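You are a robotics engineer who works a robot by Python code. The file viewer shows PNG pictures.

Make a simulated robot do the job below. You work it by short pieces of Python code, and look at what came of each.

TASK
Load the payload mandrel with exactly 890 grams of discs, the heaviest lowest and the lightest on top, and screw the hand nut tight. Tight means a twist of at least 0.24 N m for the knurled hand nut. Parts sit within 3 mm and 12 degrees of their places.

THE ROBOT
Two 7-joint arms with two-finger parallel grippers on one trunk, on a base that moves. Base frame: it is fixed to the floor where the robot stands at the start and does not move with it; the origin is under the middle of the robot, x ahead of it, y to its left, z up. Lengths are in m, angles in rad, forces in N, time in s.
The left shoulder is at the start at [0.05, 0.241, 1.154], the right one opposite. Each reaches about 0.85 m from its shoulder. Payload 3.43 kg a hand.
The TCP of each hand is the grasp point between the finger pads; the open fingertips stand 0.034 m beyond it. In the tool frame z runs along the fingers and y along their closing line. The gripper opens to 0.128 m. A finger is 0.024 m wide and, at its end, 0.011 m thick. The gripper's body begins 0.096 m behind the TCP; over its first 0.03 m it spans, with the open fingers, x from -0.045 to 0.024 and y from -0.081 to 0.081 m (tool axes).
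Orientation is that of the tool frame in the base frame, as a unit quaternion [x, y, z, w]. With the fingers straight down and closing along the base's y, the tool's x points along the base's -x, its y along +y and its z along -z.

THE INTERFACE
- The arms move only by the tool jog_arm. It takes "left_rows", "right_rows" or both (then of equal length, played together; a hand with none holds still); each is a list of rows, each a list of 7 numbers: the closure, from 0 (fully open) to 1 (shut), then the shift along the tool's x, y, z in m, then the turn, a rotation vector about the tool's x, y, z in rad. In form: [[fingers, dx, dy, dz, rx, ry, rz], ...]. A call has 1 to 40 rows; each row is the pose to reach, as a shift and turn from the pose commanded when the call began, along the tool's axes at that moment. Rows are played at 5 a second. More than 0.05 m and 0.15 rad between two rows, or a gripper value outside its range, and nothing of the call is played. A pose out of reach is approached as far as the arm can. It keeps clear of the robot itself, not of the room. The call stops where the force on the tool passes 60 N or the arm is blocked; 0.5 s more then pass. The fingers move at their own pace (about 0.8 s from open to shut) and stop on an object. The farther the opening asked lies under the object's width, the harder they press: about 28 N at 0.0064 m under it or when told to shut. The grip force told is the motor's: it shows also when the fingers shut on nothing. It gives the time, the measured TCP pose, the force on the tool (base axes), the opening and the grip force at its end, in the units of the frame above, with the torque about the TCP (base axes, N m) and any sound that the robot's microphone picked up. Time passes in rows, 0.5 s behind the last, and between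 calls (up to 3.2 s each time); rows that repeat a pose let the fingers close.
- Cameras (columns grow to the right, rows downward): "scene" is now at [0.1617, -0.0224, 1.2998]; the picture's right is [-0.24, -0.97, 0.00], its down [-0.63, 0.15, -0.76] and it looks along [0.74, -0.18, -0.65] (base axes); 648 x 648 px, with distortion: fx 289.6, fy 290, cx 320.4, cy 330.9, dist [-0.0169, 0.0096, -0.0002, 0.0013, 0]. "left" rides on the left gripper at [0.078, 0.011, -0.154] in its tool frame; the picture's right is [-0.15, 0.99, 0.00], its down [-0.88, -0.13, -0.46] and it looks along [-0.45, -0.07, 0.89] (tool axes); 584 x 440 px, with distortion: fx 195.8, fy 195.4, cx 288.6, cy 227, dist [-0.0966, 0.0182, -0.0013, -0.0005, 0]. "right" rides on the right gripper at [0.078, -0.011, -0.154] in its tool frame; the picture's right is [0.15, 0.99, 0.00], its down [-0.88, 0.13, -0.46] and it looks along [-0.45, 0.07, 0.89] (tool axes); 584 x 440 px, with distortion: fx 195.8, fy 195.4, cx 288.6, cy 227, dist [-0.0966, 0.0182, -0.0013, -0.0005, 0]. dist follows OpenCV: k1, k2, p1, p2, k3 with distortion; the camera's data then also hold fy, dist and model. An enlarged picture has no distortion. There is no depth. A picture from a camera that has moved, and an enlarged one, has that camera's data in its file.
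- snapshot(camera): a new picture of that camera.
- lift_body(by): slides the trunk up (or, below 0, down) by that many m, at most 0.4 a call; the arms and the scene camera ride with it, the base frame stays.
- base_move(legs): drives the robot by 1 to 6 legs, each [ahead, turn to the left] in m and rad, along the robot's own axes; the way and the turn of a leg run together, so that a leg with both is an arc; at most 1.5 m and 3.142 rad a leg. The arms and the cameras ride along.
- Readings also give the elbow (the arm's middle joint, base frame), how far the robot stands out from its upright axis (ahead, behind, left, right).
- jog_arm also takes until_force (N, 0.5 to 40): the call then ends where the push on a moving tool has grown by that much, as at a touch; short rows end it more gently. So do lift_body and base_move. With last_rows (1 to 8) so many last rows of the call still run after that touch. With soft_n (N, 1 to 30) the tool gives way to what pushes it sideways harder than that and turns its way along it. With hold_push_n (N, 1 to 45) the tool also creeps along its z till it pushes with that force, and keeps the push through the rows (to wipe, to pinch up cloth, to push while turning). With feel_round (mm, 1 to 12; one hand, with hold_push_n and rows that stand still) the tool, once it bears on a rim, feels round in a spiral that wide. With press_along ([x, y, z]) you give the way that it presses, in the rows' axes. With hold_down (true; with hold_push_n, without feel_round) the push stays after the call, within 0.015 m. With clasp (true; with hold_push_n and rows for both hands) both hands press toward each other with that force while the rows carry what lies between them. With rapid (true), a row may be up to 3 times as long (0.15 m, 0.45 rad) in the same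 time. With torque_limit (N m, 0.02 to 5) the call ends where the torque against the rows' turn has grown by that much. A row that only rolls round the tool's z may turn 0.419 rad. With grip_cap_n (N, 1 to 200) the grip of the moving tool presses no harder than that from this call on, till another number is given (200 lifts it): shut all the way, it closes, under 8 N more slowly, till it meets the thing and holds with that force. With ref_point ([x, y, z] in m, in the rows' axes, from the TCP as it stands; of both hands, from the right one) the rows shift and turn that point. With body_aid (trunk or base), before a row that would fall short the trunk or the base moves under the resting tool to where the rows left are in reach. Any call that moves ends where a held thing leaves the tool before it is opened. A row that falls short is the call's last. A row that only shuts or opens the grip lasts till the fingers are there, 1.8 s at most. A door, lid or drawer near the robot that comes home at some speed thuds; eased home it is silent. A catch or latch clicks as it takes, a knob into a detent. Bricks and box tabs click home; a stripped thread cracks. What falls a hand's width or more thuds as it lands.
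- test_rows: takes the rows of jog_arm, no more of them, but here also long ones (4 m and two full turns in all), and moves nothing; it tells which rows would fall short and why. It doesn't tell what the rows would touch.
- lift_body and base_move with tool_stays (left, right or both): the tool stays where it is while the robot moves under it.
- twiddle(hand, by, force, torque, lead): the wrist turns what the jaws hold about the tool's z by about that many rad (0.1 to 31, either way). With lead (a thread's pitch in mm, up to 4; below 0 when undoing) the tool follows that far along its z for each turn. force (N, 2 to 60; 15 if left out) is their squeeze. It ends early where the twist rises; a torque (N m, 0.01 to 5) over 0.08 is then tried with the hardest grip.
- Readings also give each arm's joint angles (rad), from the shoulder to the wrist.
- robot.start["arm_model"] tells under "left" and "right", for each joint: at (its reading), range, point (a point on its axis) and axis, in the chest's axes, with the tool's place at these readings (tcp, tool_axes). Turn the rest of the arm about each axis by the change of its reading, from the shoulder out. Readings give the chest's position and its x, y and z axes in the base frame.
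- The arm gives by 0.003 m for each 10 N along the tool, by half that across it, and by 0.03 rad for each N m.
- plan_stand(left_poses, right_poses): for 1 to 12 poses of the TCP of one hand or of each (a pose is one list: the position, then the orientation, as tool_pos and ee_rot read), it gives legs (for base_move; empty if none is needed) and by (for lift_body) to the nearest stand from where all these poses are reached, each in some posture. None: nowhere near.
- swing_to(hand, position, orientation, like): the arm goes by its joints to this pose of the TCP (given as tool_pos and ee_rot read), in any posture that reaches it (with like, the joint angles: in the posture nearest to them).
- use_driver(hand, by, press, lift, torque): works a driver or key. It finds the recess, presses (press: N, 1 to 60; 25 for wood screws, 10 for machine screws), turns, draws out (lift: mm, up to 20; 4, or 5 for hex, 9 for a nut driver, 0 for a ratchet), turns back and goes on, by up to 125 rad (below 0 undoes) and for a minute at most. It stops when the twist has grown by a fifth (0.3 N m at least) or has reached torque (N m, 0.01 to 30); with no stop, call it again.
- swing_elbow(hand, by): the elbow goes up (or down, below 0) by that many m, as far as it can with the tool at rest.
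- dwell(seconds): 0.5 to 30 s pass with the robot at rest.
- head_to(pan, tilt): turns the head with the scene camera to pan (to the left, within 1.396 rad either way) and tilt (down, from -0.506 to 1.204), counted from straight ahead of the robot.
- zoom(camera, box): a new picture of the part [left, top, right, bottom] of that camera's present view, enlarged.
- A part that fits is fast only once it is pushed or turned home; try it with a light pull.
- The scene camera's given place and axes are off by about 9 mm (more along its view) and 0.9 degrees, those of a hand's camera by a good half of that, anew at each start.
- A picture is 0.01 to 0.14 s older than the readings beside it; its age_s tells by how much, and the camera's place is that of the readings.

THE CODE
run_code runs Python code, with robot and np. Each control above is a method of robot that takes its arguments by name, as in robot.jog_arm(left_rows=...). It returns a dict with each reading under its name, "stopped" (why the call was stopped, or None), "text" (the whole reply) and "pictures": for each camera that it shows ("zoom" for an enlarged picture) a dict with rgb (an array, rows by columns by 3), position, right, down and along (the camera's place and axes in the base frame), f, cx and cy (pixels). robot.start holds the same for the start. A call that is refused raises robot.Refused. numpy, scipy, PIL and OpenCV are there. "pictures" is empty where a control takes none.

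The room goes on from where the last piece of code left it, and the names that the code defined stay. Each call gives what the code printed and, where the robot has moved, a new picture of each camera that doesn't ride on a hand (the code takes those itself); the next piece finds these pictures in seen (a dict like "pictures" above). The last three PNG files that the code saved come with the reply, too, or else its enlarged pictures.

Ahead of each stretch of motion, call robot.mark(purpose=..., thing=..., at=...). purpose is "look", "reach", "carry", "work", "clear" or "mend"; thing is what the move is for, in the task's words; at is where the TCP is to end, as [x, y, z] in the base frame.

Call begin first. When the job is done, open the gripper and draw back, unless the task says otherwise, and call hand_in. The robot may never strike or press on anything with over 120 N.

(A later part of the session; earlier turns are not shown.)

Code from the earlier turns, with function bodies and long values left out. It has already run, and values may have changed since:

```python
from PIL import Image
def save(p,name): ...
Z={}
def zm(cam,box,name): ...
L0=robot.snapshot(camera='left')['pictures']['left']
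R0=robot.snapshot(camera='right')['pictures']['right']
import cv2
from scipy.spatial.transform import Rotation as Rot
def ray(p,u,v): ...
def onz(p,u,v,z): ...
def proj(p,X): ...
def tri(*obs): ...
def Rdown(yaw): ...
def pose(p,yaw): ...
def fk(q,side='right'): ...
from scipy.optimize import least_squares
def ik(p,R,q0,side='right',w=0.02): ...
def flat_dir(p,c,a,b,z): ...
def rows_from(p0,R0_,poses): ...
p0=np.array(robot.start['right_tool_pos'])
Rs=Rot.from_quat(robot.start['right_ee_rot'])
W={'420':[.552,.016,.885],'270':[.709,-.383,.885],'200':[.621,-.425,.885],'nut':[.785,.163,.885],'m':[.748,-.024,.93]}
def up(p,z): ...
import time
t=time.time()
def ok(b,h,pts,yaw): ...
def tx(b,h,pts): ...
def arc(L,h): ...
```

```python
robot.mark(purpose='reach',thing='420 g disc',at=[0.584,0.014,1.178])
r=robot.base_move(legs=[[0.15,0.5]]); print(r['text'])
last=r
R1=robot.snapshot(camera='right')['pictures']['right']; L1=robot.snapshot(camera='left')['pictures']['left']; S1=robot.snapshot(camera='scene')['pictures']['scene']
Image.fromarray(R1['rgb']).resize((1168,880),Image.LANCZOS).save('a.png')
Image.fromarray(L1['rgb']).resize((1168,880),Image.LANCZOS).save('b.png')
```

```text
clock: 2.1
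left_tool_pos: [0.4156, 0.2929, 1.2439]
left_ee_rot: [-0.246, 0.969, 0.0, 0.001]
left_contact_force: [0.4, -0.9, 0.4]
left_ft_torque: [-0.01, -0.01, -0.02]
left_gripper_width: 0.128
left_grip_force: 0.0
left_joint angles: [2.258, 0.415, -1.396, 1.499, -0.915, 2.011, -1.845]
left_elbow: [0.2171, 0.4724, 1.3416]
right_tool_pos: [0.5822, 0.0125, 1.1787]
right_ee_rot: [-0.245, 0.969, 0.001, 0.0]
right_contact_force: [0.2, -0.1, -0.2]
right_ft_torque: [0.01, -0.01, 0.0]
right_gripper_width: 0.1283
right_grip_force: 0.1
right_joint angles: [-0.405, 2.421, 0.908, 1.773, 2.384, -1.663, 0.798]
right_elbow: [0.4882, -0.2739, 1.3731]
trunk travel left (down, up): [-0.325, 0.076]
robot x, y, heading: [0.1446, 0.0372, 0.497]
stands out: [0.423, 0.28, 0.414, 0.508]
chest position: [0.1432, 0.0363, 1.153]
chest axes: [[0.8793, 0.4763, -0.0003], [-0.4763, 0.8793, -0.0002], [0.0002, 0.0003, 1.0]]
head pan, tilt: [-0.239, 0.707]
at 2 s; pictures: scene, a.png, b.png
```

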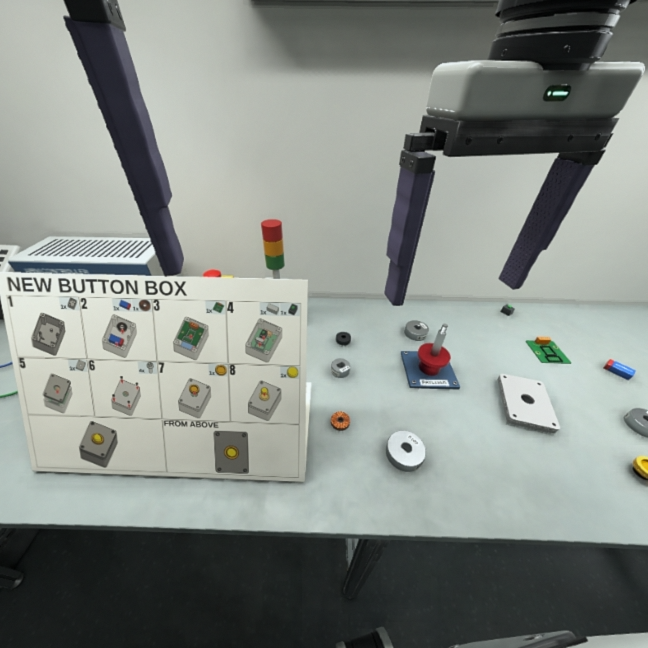

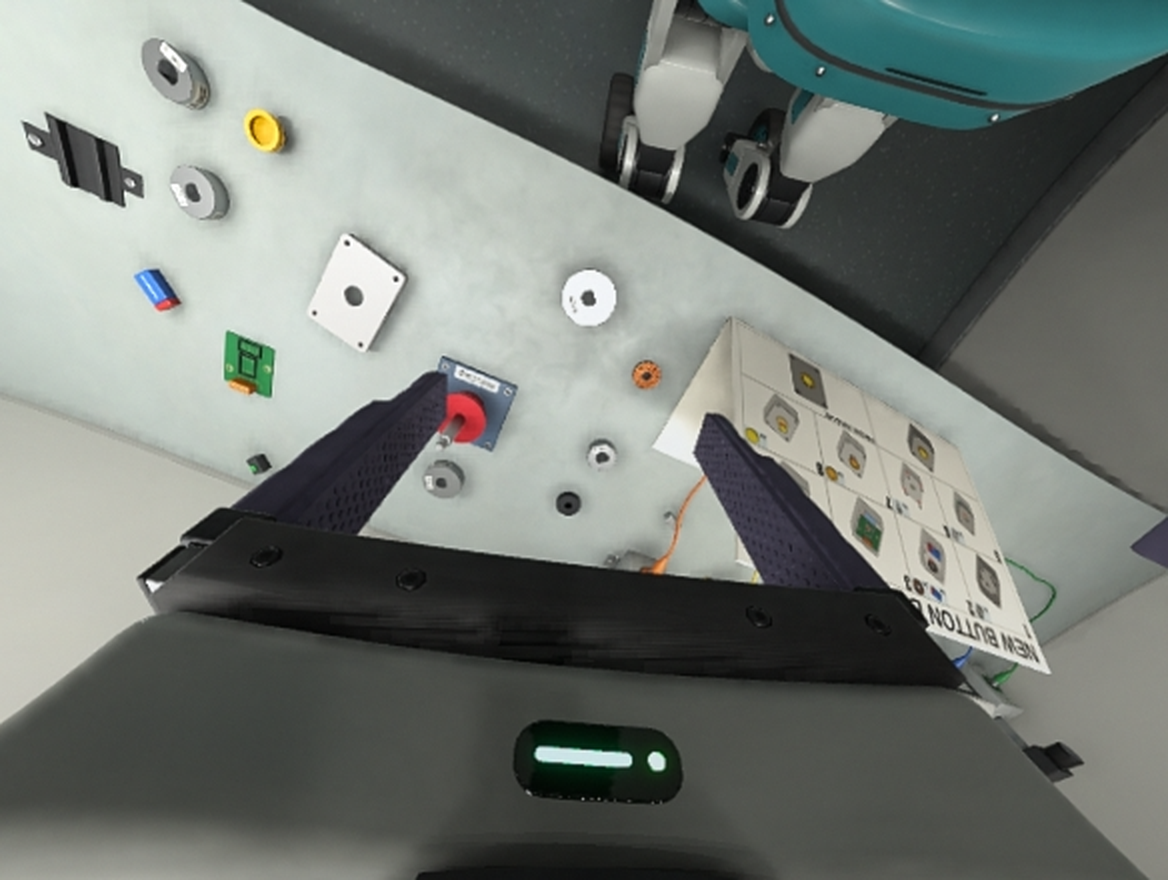

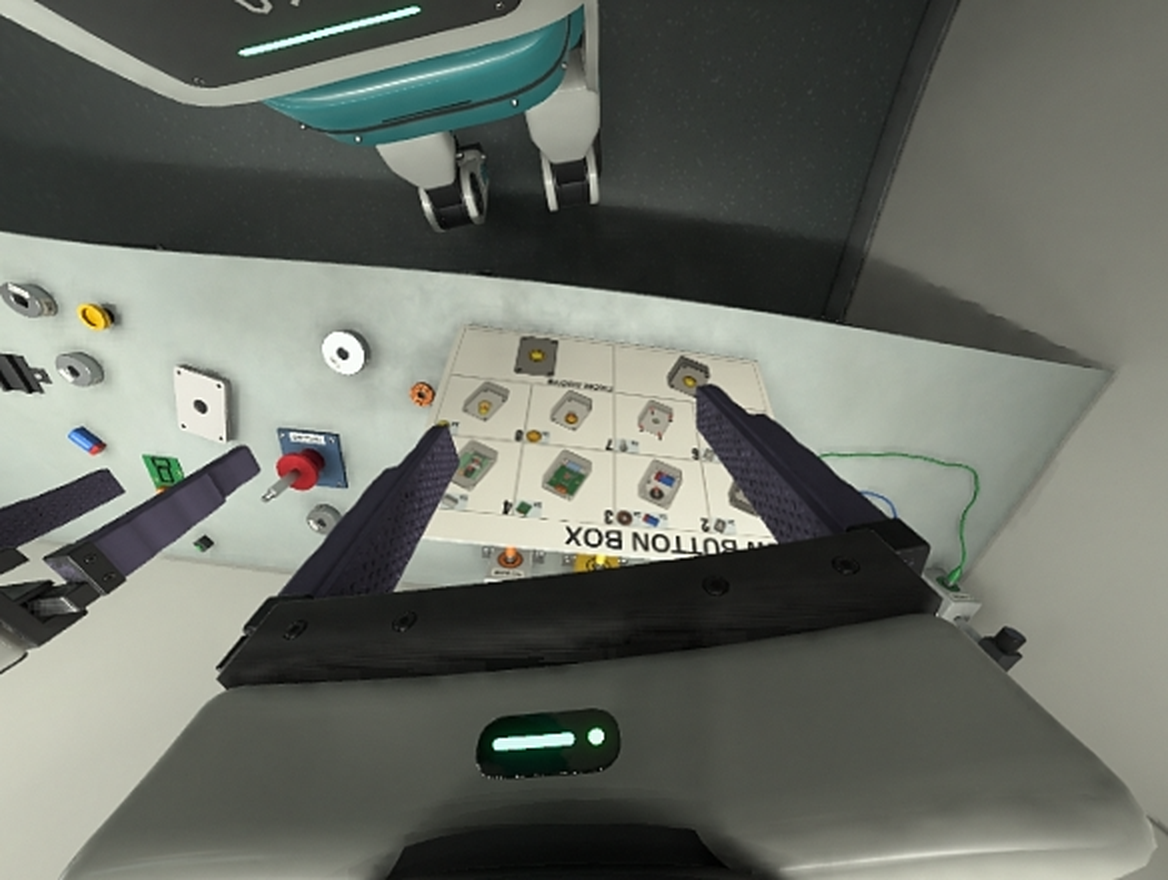

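```python
Z['s1_m']=zm('scene',[395,315,475,395],'a.png')
Z['r1_m']=zm('right',[195,175,285,255],'b.png')
Z['l1_m']=zm('left',[110,200,200,270],'c.png')
```

```text
at 2 s; pictures: a.png, b.png, c.png
```

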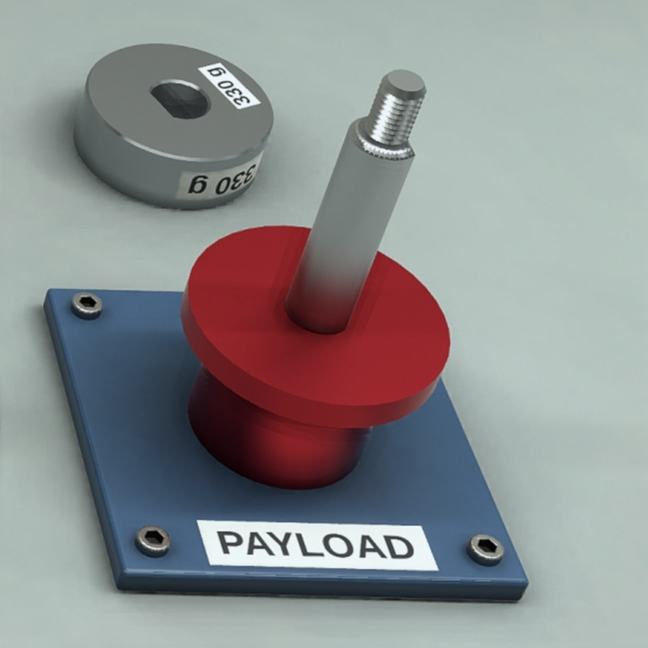

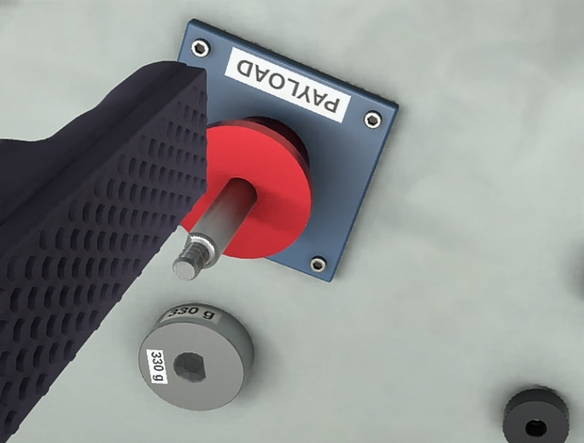

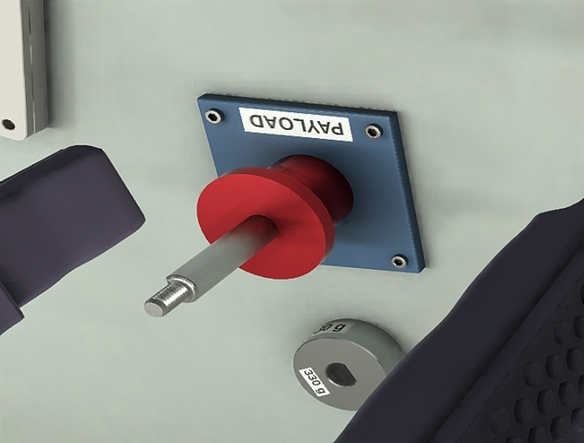

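```python
Z['r1_420']=zm('right',[255,125,350,205],'a.png')
Z['r1_R']=zm('right',[55,10,175,120],'b.png')
Z['r1_nut']=zm('right',[245,205,340,275],'c.png')
```

```text
at 2 s; pictures: a.png, b.png, c.png
```

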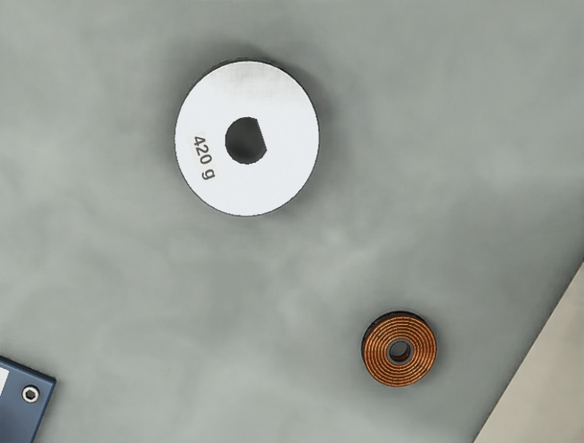

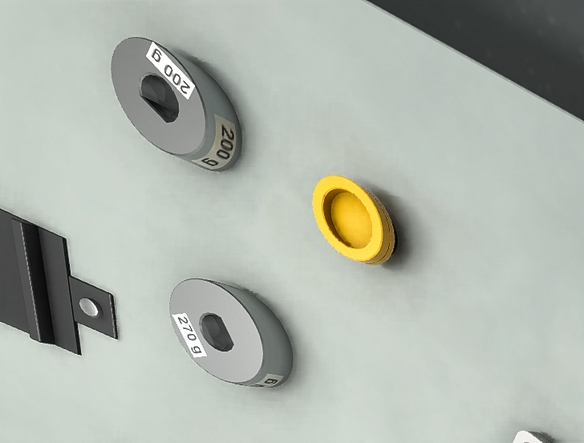

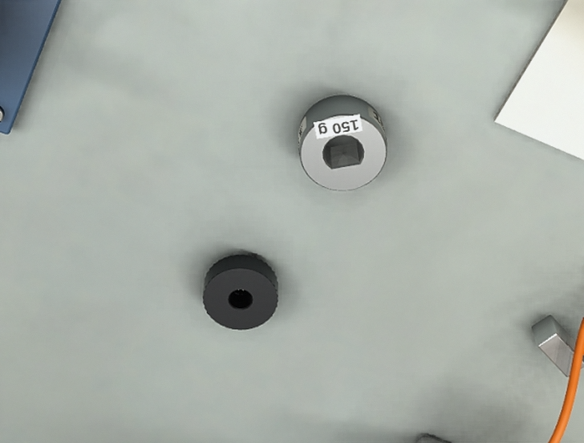

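```python
Z['s1_A']=zm('scene',[310,320,470,480],'a.png')
Z['l1_A']=zm('left',[70,150,230,270],'b.png')
Z['r1_lid']=zm('right',[100,105,220,205],'c.png')
```

```text
at 2 s; pictures: a.png, b.png, c.png
```

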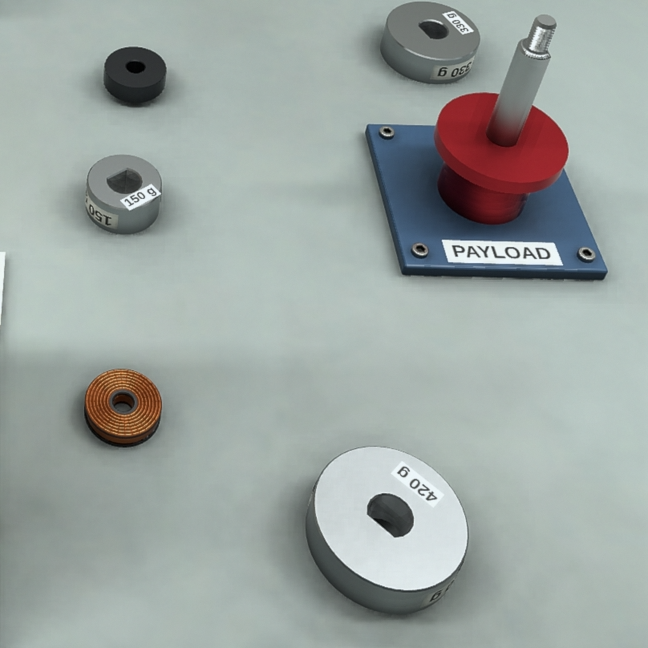

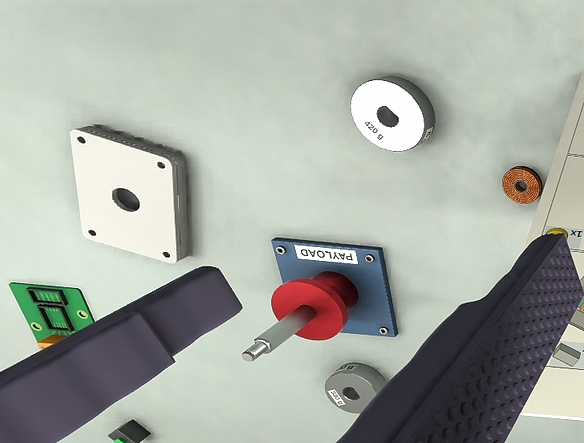

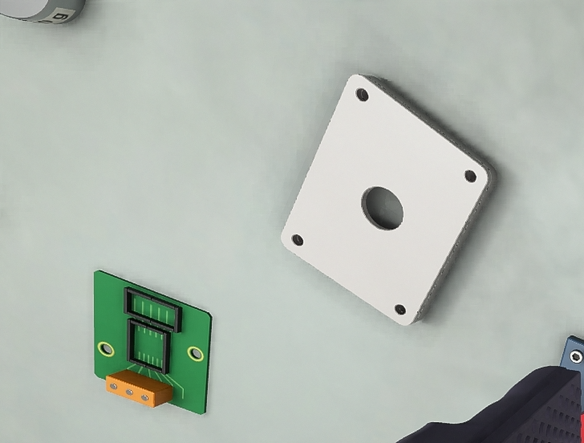

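```python
OBS=[]
def add(view,cam,grp,**pts):
    for k,uv in pts.items(): OBS.append((view,cam,grp,k,uv))
add('s_420','s','s0',d420=(306.5,279))
add('s_nut','s','s0',nut=(287,200),d150=(299,437))
add('s_mandrel','s','s0',tip=(292,115),sFR=(554,547),sBL=(147,459),sFL=(240,638),d330=(206,247))
add('s_270','s','s0',d270=(203,173),d200=(522,351),yel=(211,420))
add('sA','s','s0',coil=(147,519))
add('sB','s','s0',lid=(148,342),lNL=(117,395),lNR=(218,382),lFL=(83,305),lFR=(176,294))
add('l0','l','l0',d420=(213,91),coil=(374,96),d150=(424,230),sFL=(238,249),sFR=(146,280),sBL=(277,322),lNL=(10,245),lFL=(42,334))
add('r0','r','r0',sFL=(524,276),sFR=(443,281),lid=(320,261),lNR=(295,220),lNL=(360,229),d270=(119,243),yel=(171,163))
add('s1_m','s','s1',tip=(405,81),sBL=(87,303),sFL=(153,539),sFR=(486,547),d330=(180,99))
add('s1_A','s','s1',nut=(135,67),d150=(124,180),coil=(123,401),d420=(390,515))
add('r1_m','r','r1',sFR=(199,48),sFL=(372,120),sBL=(318,265),tip=(184,269),d330=(190,366))
add('r1_420','r','r1',d420=(247,140),coil=(399,352))
add('r1_R','r','r1',d200=(159,97),d270=(216,332),yel=(347,218))
add('r1_nut','r','r1',d150=(343,153),nut=(240,299))
add('r1_lid','r','r1',lid=(382,208),lNR=(362,94),lNL=(470,176),lFR=(297,240),lFL=(400,309))
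add('l1_m','l','l1',sFR=(213,117),sFL=(373,131),sBL=(399,261),tip=(153,308),d330=(341,375))
add('l1_A','l','l1',d420=(387,117),coil=(521,186),lid=(125,200),lNR=(81,139),lNL=(161,165),lFR=(92,233),lFL=(166,255))
CAL={c:np.zeros(6) for c in 'slr'}
def corr(p,c6,g6=None):
    M=np.stack([p['right'],p['down'],p['along']],1); U,_,Vt=np.linalg.svd(M); M=U@Vt
    pos=np.array(p['position'])+M@c6[:3]; M=M@Rot.from_rotvec(c6[3:]).as_matrix()
    if g6 is not None: pos=pos+g6[:3]; M=Rot.from_rotvec(g6[3:]).as_matrix()@M
    q=dict(p); q.update(position=pos,right=M[:,0],down=M[:,1],along=M[:,2]); return q
PT={};GR={}
def BA(extra=None,gs=(0.0007,0.0012),verbose=True):
    names=sorted({o[3] for o in OBS}); grps=sorted({o[2] for o in OBS})
    for n in names:
        if n not in PT:
            ob=[(Z[o[0]],*o[4]) for o in OBS if o[3]==n]; PT[n]=tri(*ob)[0] if len(ob)>1 else onz(*ob[0],0.87)
    x0=np.r_[np.concatenate([CAL[c] for c in 'slr']),np.concatenate([GR.get(g,np.zeros(6)) for g in grps]),np.concatenate([PT[n] for n in names])]
    views={}
    for o in OBS: views.setdefault((o[0],o[1],o[2]),[]).append(o)
    def un(x):
        return ({c:x[6*i:6*i+6] for i,c in enumerate('slr')},{g:x[18+6*i:24+6*i] for i,g in enumerate(grps)},{n:x[18+6*len(grps)+3*i:21+6*len(grps)+3*i] for i,n in enumerate(names)})
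    def f(x,det=False):
        C,G,P=un(x);res=[];D=[]
        for (v,c,g),os_ in views.items():
            q=corr(Z[v],C[c],G[g]); e=proj(q,np.array([P[o[3]] for o in os_]))-np.array([o[4] for o in os_])
            s=np.hypot(0.8,Z[v]['f']*0.0004); res.append((e/s).ravel()); D+= [(v,o[3],ee.round(1)) for o,ee in zip(os_,e) if np.linalg.norm(ee)>1.8*s]
        if det: return D
        for c in 'slr':
            k=1 if c=='s' else .6
            res.append(C[c]/(k*np.array([.004,.004,.007,.009,.009,.009])))
        for g in grps: res.append(G[g]/np.array([gs[0]]*3+[gs[1]]*3)/(1.5 if g.endswith('0') and len(g)==2 else 1))
        res.append(np.array([P['sFL'][2]-P['sFR'][2],P['sFL'][2]-P['sBL'][2],P['lNL'][2]-P['lFR'][2],P['lNR'][2]-P['lFL'][2],P['lNR'][2]-P['lNL'][2]])/0.0002)
        if extra: res.append(extra(C,G,P))
        return np.concatenate(res)
    s=least_squares(f,x0,x_scale=0.001,loss='soft_l1',f_scale=2)
    C,G,P=un(s.x); CAL.update(C);GR.update(G);PT.update(P)
    cov=np.linalg.inv(s.jac.T@s.jac); sd=un(np.sqrt(np.diag(cov)))
    if verbose:
        print('cost',s.cost,len(s.fun),'outl',f(s.x,True))
        for c in 'slr':print(c,C[c],sd[0][c])
        for n in names:print(n,P[n],sd[2][n])
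BA()
print(GR)
```

```text
cost 23.43634615154857 199 outl []
s [ 0.0075 -0.0038 -0.0098 -0.0032  0.0135 -0.006 ] [0.0019 0.0024 0.0027 0.0032 0.0036 0.0031]
l [ 0.0004 -0.0011  0.0003  0.0015  0.0032  0.0148] [0.0017 0.0018 0.0028 0.0029 0.0031 0.0037]
r [ 0.0009  0.001   0.0059 -0.0056 -0.0011 -0.0068] [0.0022 0.0019 0.0032 0.0029 0.0035 0.0038]
coil [0.5808 0.1159 0.8564] [0.0031 0.0021 0.0043]
d150 [0.6989 0.1396 0.8679] [0.0037 0.0024 0.0043]
d200 [ 0.6225 -0.4509  0.8687] [0.0042 0.0042 0.0042]
d270 [ 0.7115 -0.4083  0.8692] [0.0046 0.0041 0.0043]
d330 [ 0.8646 -0.0134  0.8688] [0.0049 0.003  0.0044]
d420 [0.5507 0.0027 0.868 ] [0.003  0.0022 0.0042]
lFL [ 0.7544 -0.1855  0.8663] [0.0044 0.0032 0.0042]
lFR [ 0.7527 -0.2478  0.8663] [0.0045 0.0035 0.0042]
lNL [ 0.6617 -0.1828  0.8663] [0.0038 0.003  0.0042]
lNR [ 0.6597 -0.245   0.8663] [0.0039 0.0033 0.0042]
lid [ 0.7069 -0.2154  0.8663] [0.0041 0.0033 0.0042]
nut [0.7902 0.1512 0.8646] [0.0043 0.0027 0.0044]
sBL [0.7803 0.009  0.8591] [0.0043 0.0028 0.0043]
sFL [ 0.7005 -0.0094  0.8591] [0.0038 0.0026 0.0042]
sFR [ 0.7192 -0.0893  0.8591] [0.004  0.0029 0.0042]
tip [ 0.7493 -0.0401  0.9732] [0.0039 0.0027 0.0038]
yel [ 0.6131 -0.3602  0.8711] [0.004  0.0037 0.0042]
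{'l0': array([-0.0006,  0.    ,  0.0001,  0.0004,  0.0008, -0.0006]), 'l1': array([ 0.0002,  0.0001, -0.0001,  0.0003, -0.0002, -0.    ]), 'r0': array([ 0.0004,  0.0001,  0.0002, -0.0003, -0.0005,  0.0008]), 'r1': array([-0.0001,  0.    , -0.0002,  0.    , -0.    , -0.0001]), 's0': array([ 0.0001, -0.0002,  0.0003, -0.0001, -0.    , -0.0001]), 's1': array([-0.    , -0.0001, -0.    , -0.0002,  0.    , -0.    ])}
at 2 s; pictures: none, as the robot has not moved
```

```python
def cv(name,c,g): return corr(Z[name],CAL[c],GR.get(g))
def rect(q,cen,z,half,res=0.0001,n=None):
    # top-down rectification at height z; image up = +x, image left = +y
    n=int(2*half/res); a=(np.arange(n)-n/2+.5)*res
    X=cen[0]-a[:,None]+0*a[None,:]; Y=cen[1]-a[None,:]+0*a[:,None]
    uv=proj(q,np.stack([X.ravel(),Y.ravel(),np.full(n*n,z)],1)).astype('float32')
    return cv2.remap(np.ascontiguousarray(q['rgb']),uv[:,0].reshape(n,n),uv[:,1].reshape(n,n),cv2.INTER_CUBIC)
def zoomat(cam,X,w,name,base):
    c={'scene':'s','left':'l','right':'r'}[cam]
    u,v=proj(corr(base,CAL[c]),X)[0]; h=w if cam=='scene' else w*0.75
    Z[name]=robot.zoom(camera=cam,box=[int(u-w/2),int(v-h/2),int(u+w/2),int(v+h/2)])['pictures']['zoom']; return Z[name]
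T=PT['tip']-[0,0,.015]
ims=[]
for cam,b,nm in (('scene',S1,'s1_t'),('left',L1,'l1_t'),('right',R1,'r1_t')):
    z=zoomat(cam,T,40,nm,b); print(z['f'],z['rgb'].shape)
    u,v=proj(corr(z,CAL[nm[0]]),T)[0].astype(int); w=int(z['f']*0.035)
    ims.append(cv2.resize(z['rgb'][v-w:v+w,u-w:u+w],(500,500),interpolation=cv2.INTER_CUBIC))
Image.fromarray(np.hstack(ims)).save('a.png')
ims=[rect(cv('r1_420','r','r1'),PT['d420'],PT['d420'][2],0.035,0.00014),rect(cv('r1_R','r','r1'),PT['d270'],PT['d270'][2],0.035,0.00014),rect(cv('r1_R','r','r1'),PT['d200'],PT['d200'][2],0.035,0.00014)]
Image.fromarray(np.hstack(ims)).save('b.png')
```

```text
4490.6 (648, 648, 3)
2384.5 (443, 584, 3)
2667.5 (443, 584, 3)
at 2 s; pictures: a.png, b.png
```

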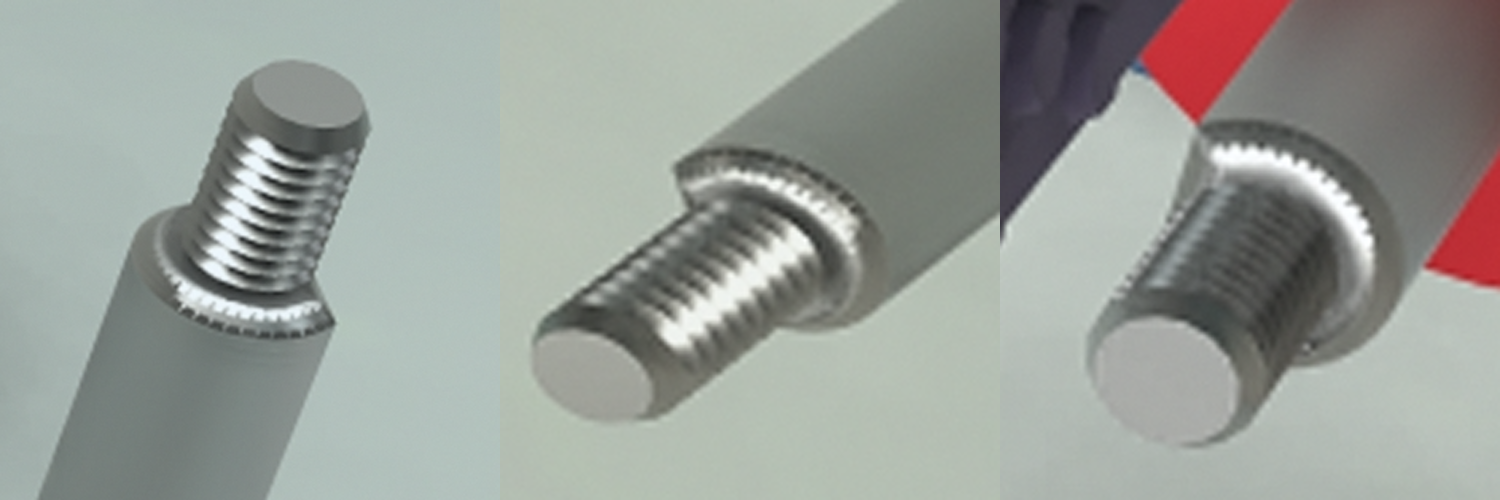

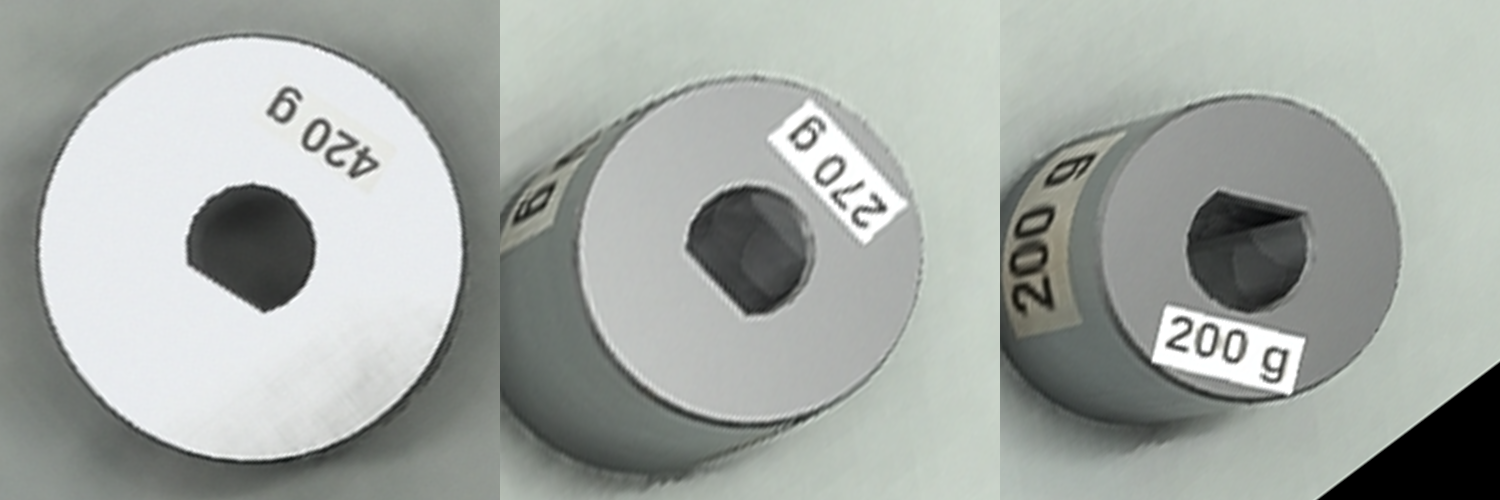

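```python
def uncrop(nm,x,y,k):
    z=Z[nm];u,v=proj(corr(z,CAL[nm[0]]),T)[0].astype(int); w=int(z['f']*0.035); s=2*w/500
    return (u-w+(x-500*k+.5)*s-.5, v-w+(y+.5)*s-.5)
add('s1_t','s','s1',tip=uncrop('s1_t',308,94,0),cor=uncrop('s1_t',335,323,0))
add('l1_t','l','l1',tip=uncrop('l1_t',593,376,1),cor=uncrop('l1_t',675,164,1))
add('r1_t','r','r1',tip=uncrop('r1_t',1167,381,2),cor=uncrop('r1_t',1199,124,2))
BA(verbose=False); print(PT['tip'],PT['cor']); d=PT['cor']-PT['tip']; print(d,np.hypot(*d[:2]),np.degrees(np.arctan2(d[1],d[0])))
ims=[]
for nm in ('s1_t','l1_t','r1_t'):
    im=rect(cv(nm,nm[0],nm[:2]),PT['tip'],PT['cor'][2]+0.0005,0.0125,0.00005).copy()
    cv2.circle(im,(250,250),int(0.0075/0.00005),(255,0,0),1); cv2.circle(im,(250,250),int(0.005/0.00005),(0,255,0),1); ims.append(im)
Image.fromarray(np.hstack(ims)).save('a.png')
```

```text
[ 0.7493 -0.0398  0.9733] [ 0.7448 -0.0464  0.956 ]
[-0.0045 -0.0065 -0.0173] 0.007897882498538726 -124.42686088797412
at 2 s; pictures: a.png
```

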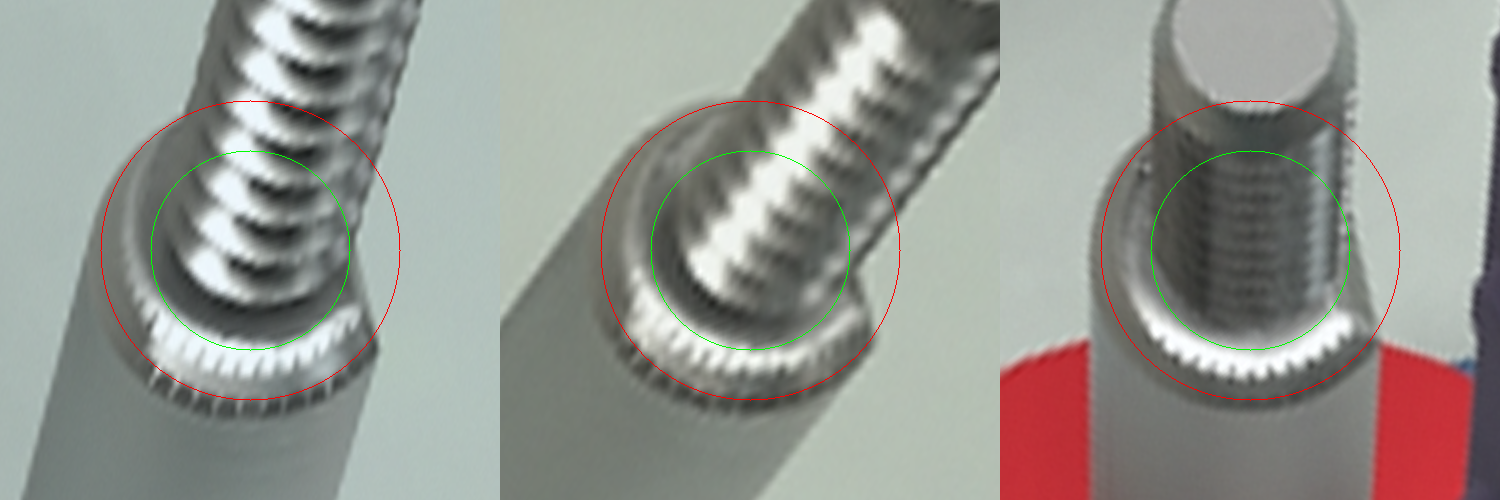

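```python
from scipy.interpolate import PchipInterpolator
def cur(): return np.array(last['right_tool_pos']),Rot.from_quat(last['right_ee_rot'])
def yaw_of(R):
    x=R.apply([1,0,0]); return float(np.arctan2(-x[1],-x[0]))
YAW=yaw_of(cur()[1]); G=0.0
def path(wps,g=None,vmax=0.04,wmax=0.135,nmin=3,hold=0,gfrac=0.8):
    """wps: list of (pos,yaw); smooth path with eased ends"""
    p,R=cur(); y0=YAW+((yaw_of(R)-YAW+np.pi)%(2*np.pi)-np.pi)
    P=np.array([np.r_[p,y0]]+[np.r_[np.array(a,float),b] for a,b in wps])
    seg=np.maximum(np.linalg.norm(np.diff(P[:,:3],axis=0),axis=1)/vmax,np.abs(np.diff(P[:,3]))/wmax)+1e-6
    s=np.r_[0,np.cumsum(seg)]; ss=np.linspace(0,s[-1],600)
    D=PchipInterpolator(s,P)(ss) if len(P)>2 else np.array([np.interp(ss,s,P[:,k]) for k in range(4)]).T
    c=np.r_[0,np.cumsum(np.maximum(np.linalg.norm(np.diff(D[:,:3],axis=0),axis=1)/vmax,np.abs(np.diff(D[:,3]))/wmax)+1e-9)]
    n=max(nmin,int(np.ceil(c[-1]+2)))
    v=np.minimum(1,np.minimum(np.arange(1,n+1),np.arange(n,0,-1))/3.); tt=np.cumsum(v)/v.sum()
    Q=np.array([np.interp(tt*c[-1],c,D[:,k]) for k in range(4)]).T
    tilt=(R*Rdown(y0).inv()).as_rotvec(); g1=G if g is None else g
    poses=[(G+(g1-G)*min(1,(i+1)/(n*gfrac)),q[:3],Rot.from_rotvec(tilt*(1-t))*Rdown(q[3])) for i,(q,t) in enumerate(zip(Q,tt))]
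    poses+=[poses[-1]]*hold
    return rows_from(p,R,poses),Q[-1,3],g1
def show(r):
    print('t',r['clock'],'stopped',r['stopped'],'p',r['right_tool_pos'],'yaw',round(yaw_of(Rot.from_quat(r['right_ee_rot'])),4),'zax',Rot.from_quat(r['right_ee_rot']).apply([0,0,1]),'F',r['right_contact_force'],'T',r['right_ft_torque'],'w',r['right_gripper_width'],'grip',r['right_grip_force']); print('  q',r['right_joint angles'],'elbow',r['right_elbow'],'chest',r['chest position'])
    known=('clock','left_','right_','trunk','robot x','stands','chest','head')
    for l in r['text'].split('\n'):
        if not l.startswith(known): print('  >',l)
def jog(rows,**kw):
    global last,G,YAW
    r=robot.jog_arm(right_rows=rows,**kw); last=r; G=rows[-1][0]; show(r); return r
def go(wps,g=None,test=True,kw={},**pk):
    global YAW
    rows,y,g1=path(wps,g,**pk)
    if test:
        t=robot.test_rows(right_rows=rows)['text']
        if 'every row' not in t: print('NOT MOVED',t); return None
    r=jog(rows,**kw); YAW=y; return r
FL=np.radians(-77)
y_place=FL+np.pi; y1=y_place-np.radians(135.5); print(y_place,y1)
tgt=up(PT['d420'],0.965)
p,R=cur()
print(robot.test_rows(right_rows=rows_from(p,R,[(0,tgt,Rdown(y1)),(0,up(tgt,.885),Rdown(y1)),(0,up(tgt,1.03),Rdown(y1+1)),(0,up(PT['tip'],1.03),Rdown(y_place)),(0,up(PT['tip'],.93),Rdown(y_place))]))['text'])
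robot.mark(purpose='reach',thing='420 g disc',at=[float(PT['d420'][0]),float(PT['d420'][1]),0.886])
go([(tgt,y1)],g=0.35)
R2=robot.snapshot(camera='right')['pictures']['right']
Image.fromarray(R2['rgb']).resize((1168,880),Image.LANCZOS).save('a.png')
save(zoomat('right',PT['d420'],110,'r2_420',R2),'b.png')
```

```text
1.7976891295541593 -0.5672320068981571
every row is in reach
t 4.6 stopped None p [0.5518, 0.0015, 0.9657] yaw -0.5657 zax [ 0.0014 -0.0025 -1.    ] F [0.1, 0.0, 0.7] T [-0.01, -0.01, -0.03] w 0.0829 grip 0.0
  q [-0.606, 2.365, 0.634, 2.257, 2.012, -1.093, 2.114] elbow [0.5269, -0.2654, 1.3298] chest [0.1432, 0.0353, 1.152]
  > right joints allow a turn about the tool's z of: [1.047, -5.236]
at 5 s; pictures: scene, a.png, b.png
```

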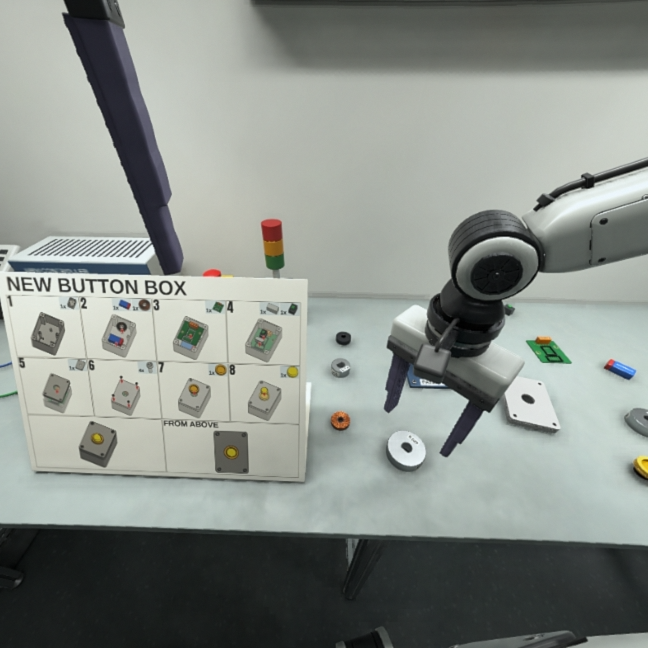

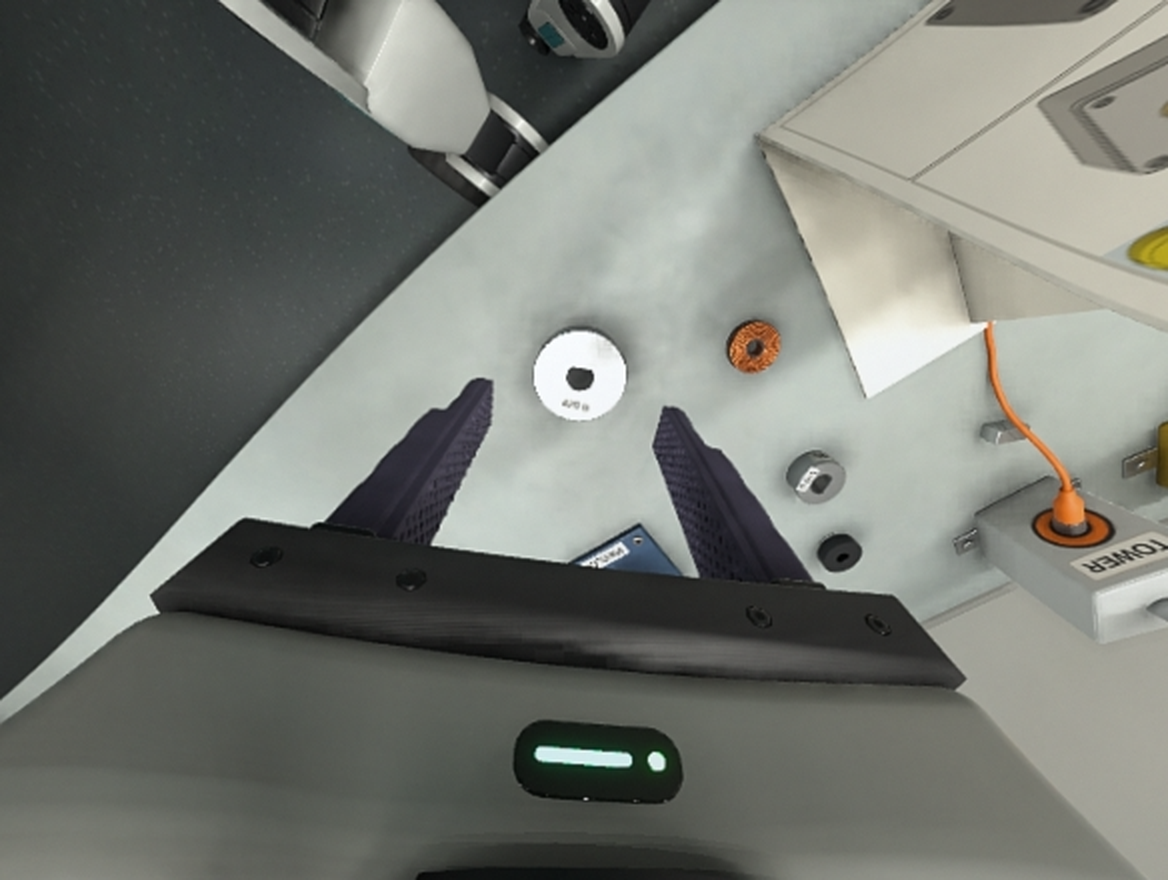

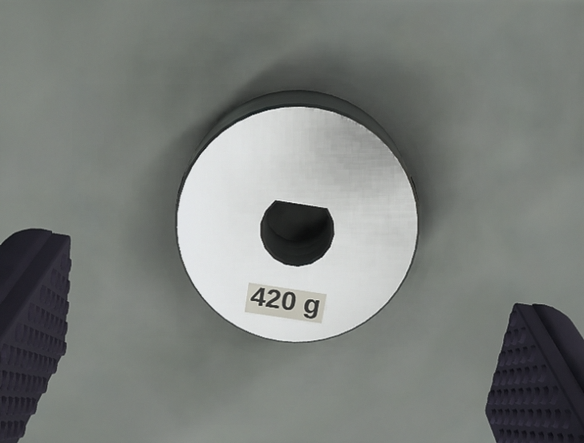

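```python
Z['r2_B']=zm('right',[305,150,445,295],'a.png')
Z['r2_f']=zm('right',[225,175,355,250],'b.png')
def toolcam(p,r):
    """camera dict expressed in the tool frame of reading r"""
    R=Rot.from_quat(r['right_ee_rot']).inv(); q=dict(p)
    q.update(position=R.apply(np.array(p['position'])-r['right_tool_pos']),right=R.apply(p['right']),down=R.apply(p['down']),along=R.apply(p['along'])); return q
tc=toolcam(Z['r2_f'],last); print(tc['position'],tc['right'],tc['down'],tc['along'])
w=last['right_gripper_width']
F=np.array([[sx*.012,sy*w/2,.034] for sx in (1,-1) for sy in (1,-1)])
im=Z['r2_f']['rgb'].copy()
for u,v in proj(tc,F): cv2.circle(im,(int(round(u)),int(round(v))),2,(255,0,0),-1)
for u,v in proj(corr(tc,CAL['r']),F): cv2.circle(im,(int(round(u)),int(round(v))),2,(0,255,0),-1)
Image.fromarray(im).resize((1168,886),Image.LANCZOS).save('b.png')
print(proj(cv('r2_420','r','x'),PT['d420']))
```

```text
[ 0.0761 -0.0118 -0.1545] [0.1473 0.9891 0.0007] [-0.8807  0.1316 -0.455 ] [-0.4501  0.0665  0.8905]
[[293.6779 226.5821]]
at 5 s; pictures: a.png, b.png
```

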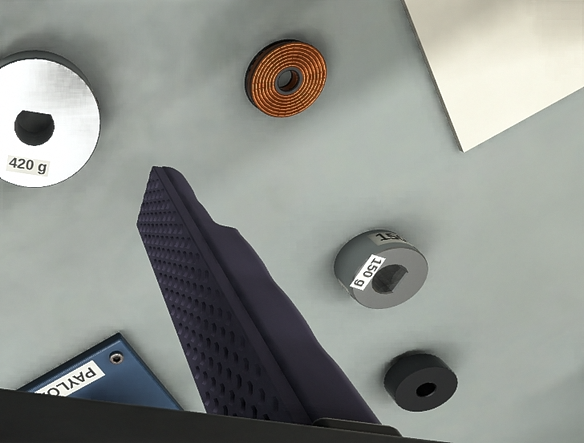

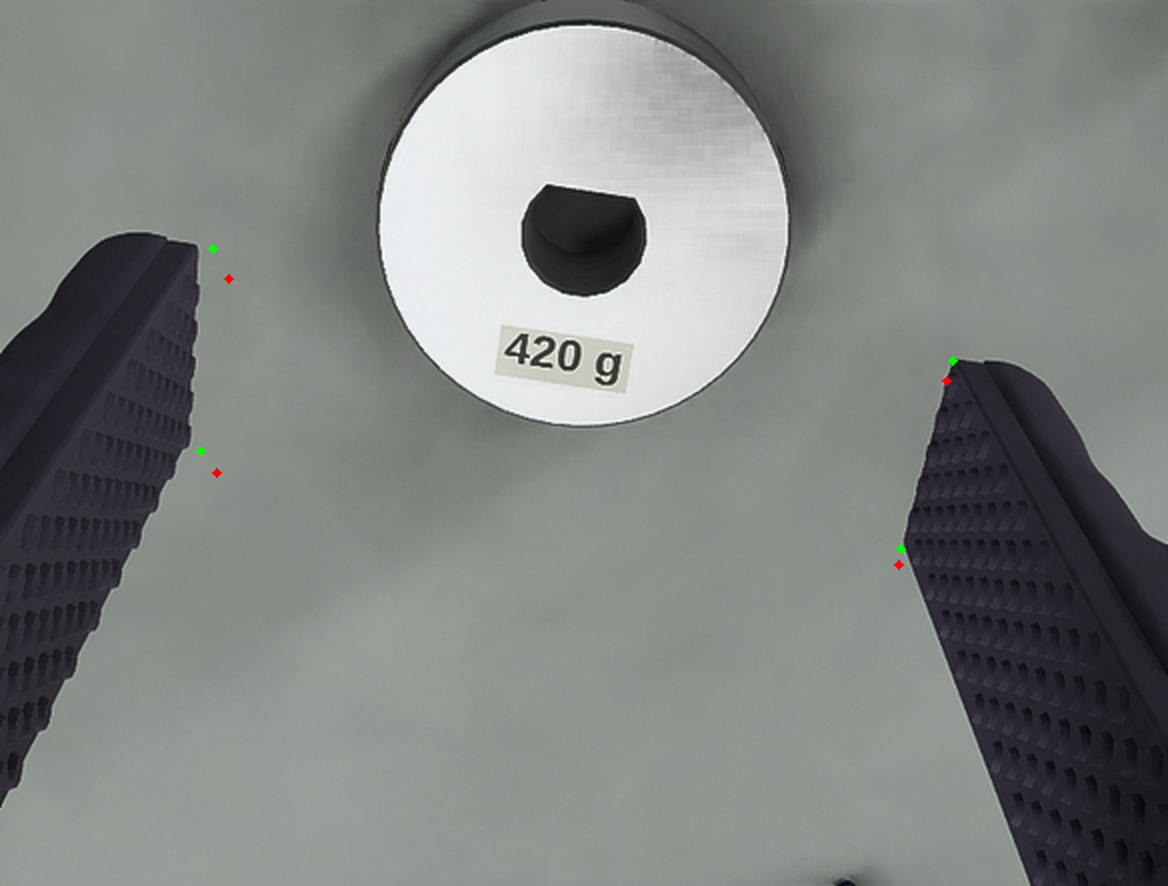

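```python
def fitdisc(q,z,c0,r0,band=0.0025,angs=None,sign=None,res=0.00005):
    """fit a circle to the strongest radial edge near r0 in plane z"""
    g=cv2.GaussianBlur(cv2.cvtColor(np.ascontiguousarray(q['rgb']),cv2.COLOR_RGB2GRAY).astype('float32'),(0,0),0.8)
    c=np.array(c0[:2],float); r=r0; A=np.radians(np.arange(0,360,3) if angs is None else angs)
    for it in range(3):
        rr=r+np.arange(-band,band,res); X=c[0]+np.cos(A)[:,None]*rr; Y=c[1]+np.sin(A)[:,None]*rr
        uv=proj(q,np.stack([X.ravel(),Y.ravel(),np.full(X.size,z)],1)).astype('float32')
        I=cv2.remap(g,uv[:,0].reshape(X.shape),uv[:,1].reshape(X.shape),cv2.INTER_CUBIC); d=np.gradient(I,axis=1)
        k=(np.abs(d) if sign is None else sign*d).argmax(1); P=np.stack([X[np.arange(len(A)),k],Y[np.arange(len(A)),k]],1)
        s=least_squares(lambda x:np.linalg.norm(P-x[:2],axis=1)-x[2],np.r_[c,r],loss='cauchy',f_scale=0.00015,x_scale=0.001); c=s.x[:2]; r=s.x[2]; band=max(band*.6,0.0008)
    return np.r_[c,z],r,float(np.median(np.abs(s.fun)))
for nm,g in (('r2_420','r2'),('r1_420','r1')):
    q=cv(nm,'r',g); c,r_,e=fitdisc(q,PT['d420'][2],PT['d420'],0.029,sign=-1); print(nm,c,r_,e,proj(q,c))
    if g=='r2': add(nm,'r',g,d420=tuple(proj(q,c)[0]))
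add('r2_B','r','r2',coil=(289,81),d150=(389,279),nut=(426,390),sFL=(117,358))
TCs=[toolcam(R0,robot.start),toolcam(R1,r),toolcam(R2,last)] if False else [toolcam(R0,robot.start),toolcam(R2,last)]
for t_ in TCs: print(t_['position'],t_['right'],t_['along'])
FING=[(tc,w,np.array([[953,361],[197,245],[905,543],[189,446]])/2-.25)]
def extra(C,G_,P):
    out=[]
    for tq,w,uv in FING:
        F=np.array([[sx*.0118,sy*w/2,.034] for sx in (1,-1) for sy in (1,-1)])
        out.append(((proj(corr(tq,C['r']),F)-uv)/(tq['f']*0.001/0.2*1.5)).ravel())
    return np.concatenate(out)
BA(extra); print(GR)
```

```text
r2_420 [0.5515 0.0032 0.8684] 0.02979480818766754 4.7356948273296826e-05 [[296.6666 230.1392]]
r1_420 [0.5505 0.0027 0.8684] 0.029548932881167767 6.229080152775172e-05 [[246.4134 140.3541]]
[ 0.0762 -0.0125 -0.1546] [ 0.1466  0.9892 -0.0012] [-0.4491  0.0677  0.8909]
[ 0.0761 -0.0118 -0.1545] [0.1473 0.9891 0.0007] [-0.4501  0.0665  0.8905]
cost 28.375503356073377 235 outl []
s [ 0.0071 -0.0043 -0.0084 -0.0033  0.0129 -0.0067] [0.0014 0.0019 0.0019 0.0027 0.0028 0.0027]
l [ 0.0002 -0.0011  0.0012  0.0005  0.004   0.0139] [0.0015 0.0015 0.0022 0.0025 0.0025 0.003 ]
r [ 0.0015  0.0006  0.0073 -0.0076 -0.0012 -0.0081] [0.0008 0.0008 0.002  0.0023 0.0026 0.003 ]
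coil [0.5814 0.1166 0.8569] [0.0012 0.0009 0.0026]
cor [ 0.7456 -0.0455  0.956 ] [0.0014 0.001  0.0022]
d150 [0.6994 0.1403 0.8682] [0.0015 0.0011 0.0026]
d200 [ 0.6236 -0.4491  0.8689] [0.002  0.002  0.0025]
d270 [ 0.7124 -0.4066  0.8694] [0.0021 0.0019 0.0025]
d330 [ 0.8652 -0.0123  0.869 ] [0.0022 0.0013 0.0026]
d420 [0.5516 0.0034 0.8682] [0.0011 0.0008 0.0024]
lFL [ 0.7551 -0.1842  0.8665] [0.0018 0.0013 0.0024]
lFR [ 0.7535 -0.2464  0.8665] [0.0019 0.0015 0.0024]
lNL [ 0.6625 -0.1816  0.8665] [0.0015 0.0012 0.0024]
lNR [ 0.6606 -0.2437  0.8665] [0.0016 0.0013 0.0024]
lid [ 0.7077 -0.214   0.8666] [0.0017 0.0014 0.0025]
nut [0.7907 0.152  0.8648] [0.002  0.0013 0.0027]
sBL [0.7808 0.01   0.8594] [0.0017 0.0011 0.0025]
sFL [ 0.7011 -0.0084  0.8594] [0.0014 0.001  0.0024]
sFR [ 0.7199 -0.0882  0.8594] [0.0016 0.0011 0.0024]
tip [ 0.7501 -0.039   0.9733] [0.0014 0.001  0.0022]
yel [ 0.6142 -0.3586  0.8712] [0.0017 0.0016 0.0024]
{'l0': array([-0.0005,  0.0002,  0.0001,  0.0008,  0.0007, -0.0005]), 'l1': array([ 0.0002,  0.    , -0.0001,  0.0002, -0.0003, -0.0001]), 'r0': array([ 0.0006,  0.0004,  0.0002,  0.0002, -0.0007,  0.001 ]), 'r1': array([ 0.    , -0.0001,  0.0003,  0.    , -0.0001, -0.0002]), 's0': array([ 0.0002, -0.    ,  0.0003,  0.0004, -0.0002, -0.    ]), 's1': array([-0.    , -0.0002, -0.    , -0.0004, -0.    , -0.    ]), 'r2': array([-0.0003,  0.    , -0.0005, -0.0002,  0.0003,  0.    ])}
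at 5 s; pictures: none, as the robot has not moved
```

```python
rows,y,g1=path([(up(PT['d420'],0.887),y1)],g=0.38,vmax=0.025)
rows+= [rows[-1]]+[[1.0]+rows[-1][1:]]
r=jog(rows)
def snapR(name,X=None,w=110):
    P_=robot.snapshot(camera='right')['pictures']['right']; Z[name]=P_; TCs.append(toolcam(P_,last)); return P_
R3=snapR('r3')
p,R=cur(); save(zoomat('right',p+[0,0,-0.019],110,'r3_d',R3),'a.png')
q=cv('r3_d','r','r3'); c,r_,e=fitdisc(q,0.8682,p,0.0297,band=0.003,sign=-1); print(c,r_,e,R.inv().apply(c-p),TCs[-1]['position'])
```

```text
t 7.1 stopped None p [0.5523, 0.0039, 0.8873] yaw -0.5676 zax [-0.0006 -0.0019 -1.    ] F [0.8, 0.1, -0.8] T [-0.09, -0.02, 0.01] w 0.0603 grip 28.3
  q [-0.846, 2.391, 0.606, 2.26, 1.751, -0.948, 2.264] elbow [0.5641, -0.242, 1.2955] chest [0.1432, 0.0351, 1.1523]
  > right joints allow a turn about the tool's z of: [0.698, -5.236]
[0.5512 0.003  0.8682] 0.02940714281786128 2.6420788134473572e-05 [ 0.0005 -0.0013  0.0191] [ 0.0764 -0.0126 -0.1536]
at 7 s; pictures: scene, a.png
```

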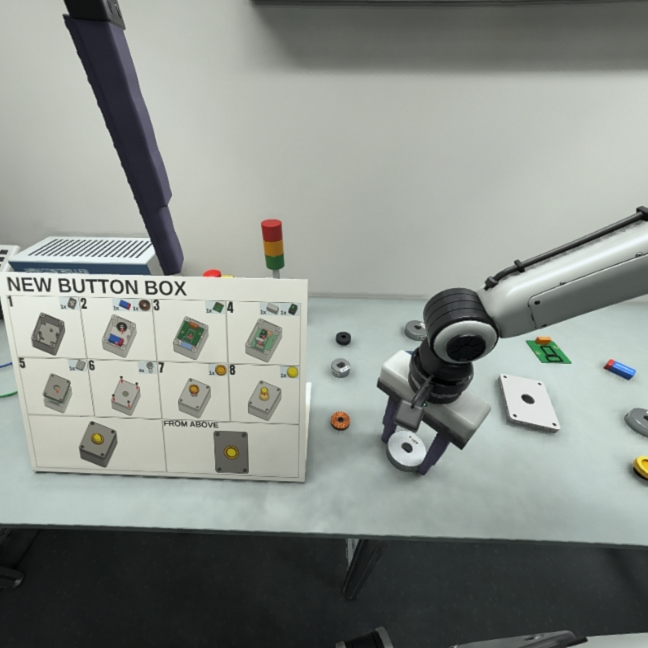

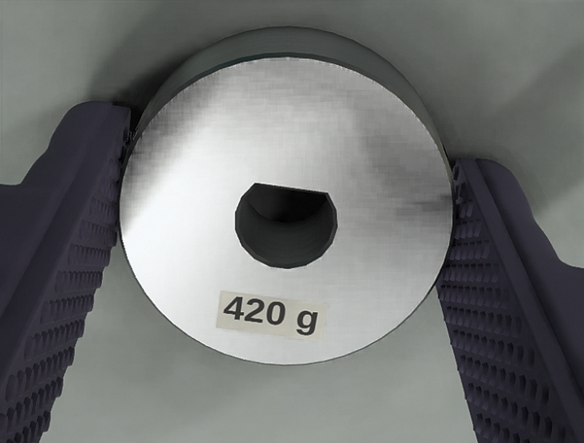

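```python
add('r3_d','r','r3',d420=tuple(proj(q,c)[0]))
def dirv(a): return np.array([np.cos(a),np.sin(a),0])
p,R=cur()
pre=up(PT['tip']+0.028*dirv(y_place)+0.012*dirv(y_place+np.pi/2),1.04)
robot.mark(purpose='carry',thing='420 g disc',at=[float(PT['tip'][0]),float(PT['tip'][1]),0.935])
mid=up(p+(np.array(pre)-p)*0.35,1.015)
r=go([(up(p,0.925),y1),(mid,y1+0.9),(pre,y_place)],vmax=0.03,hold=1)
R4=snapR('r4'); Image.fromarray(R4['rgb']).resize((1168,880),Image.LANCZOS).save('a.png')
p,R=cur(); save(zoomat('right',p+[0,0,-0.019],110,'r4_d',R4),'b.png'); save(zoomat('right',PT['tip']-[0,0,.02],60,'r4_t',R4),'c.png')
```

```text
t 12.1 stopped None p [0.7308, -0.0159, 1.0393] yaw 1.7946 zax [ 0.  0. -1.] F [0.9, 0.1, -5.2] T [0.04, -0.02, 0.01] w 0.0603 grip 27.9
  q [-0.902, 2.281, 0.981, 1.539, 1.988, -1.534, -0.752] elbow [0.5619, -0.2671, 1.2754] chest [0.1435, 0.035, 1.1521]
  > right joints allow a turn about the tool's z of: [3.84, -2.269]
at 12 s; pictures: scene, a.png, b.png, c.png
```

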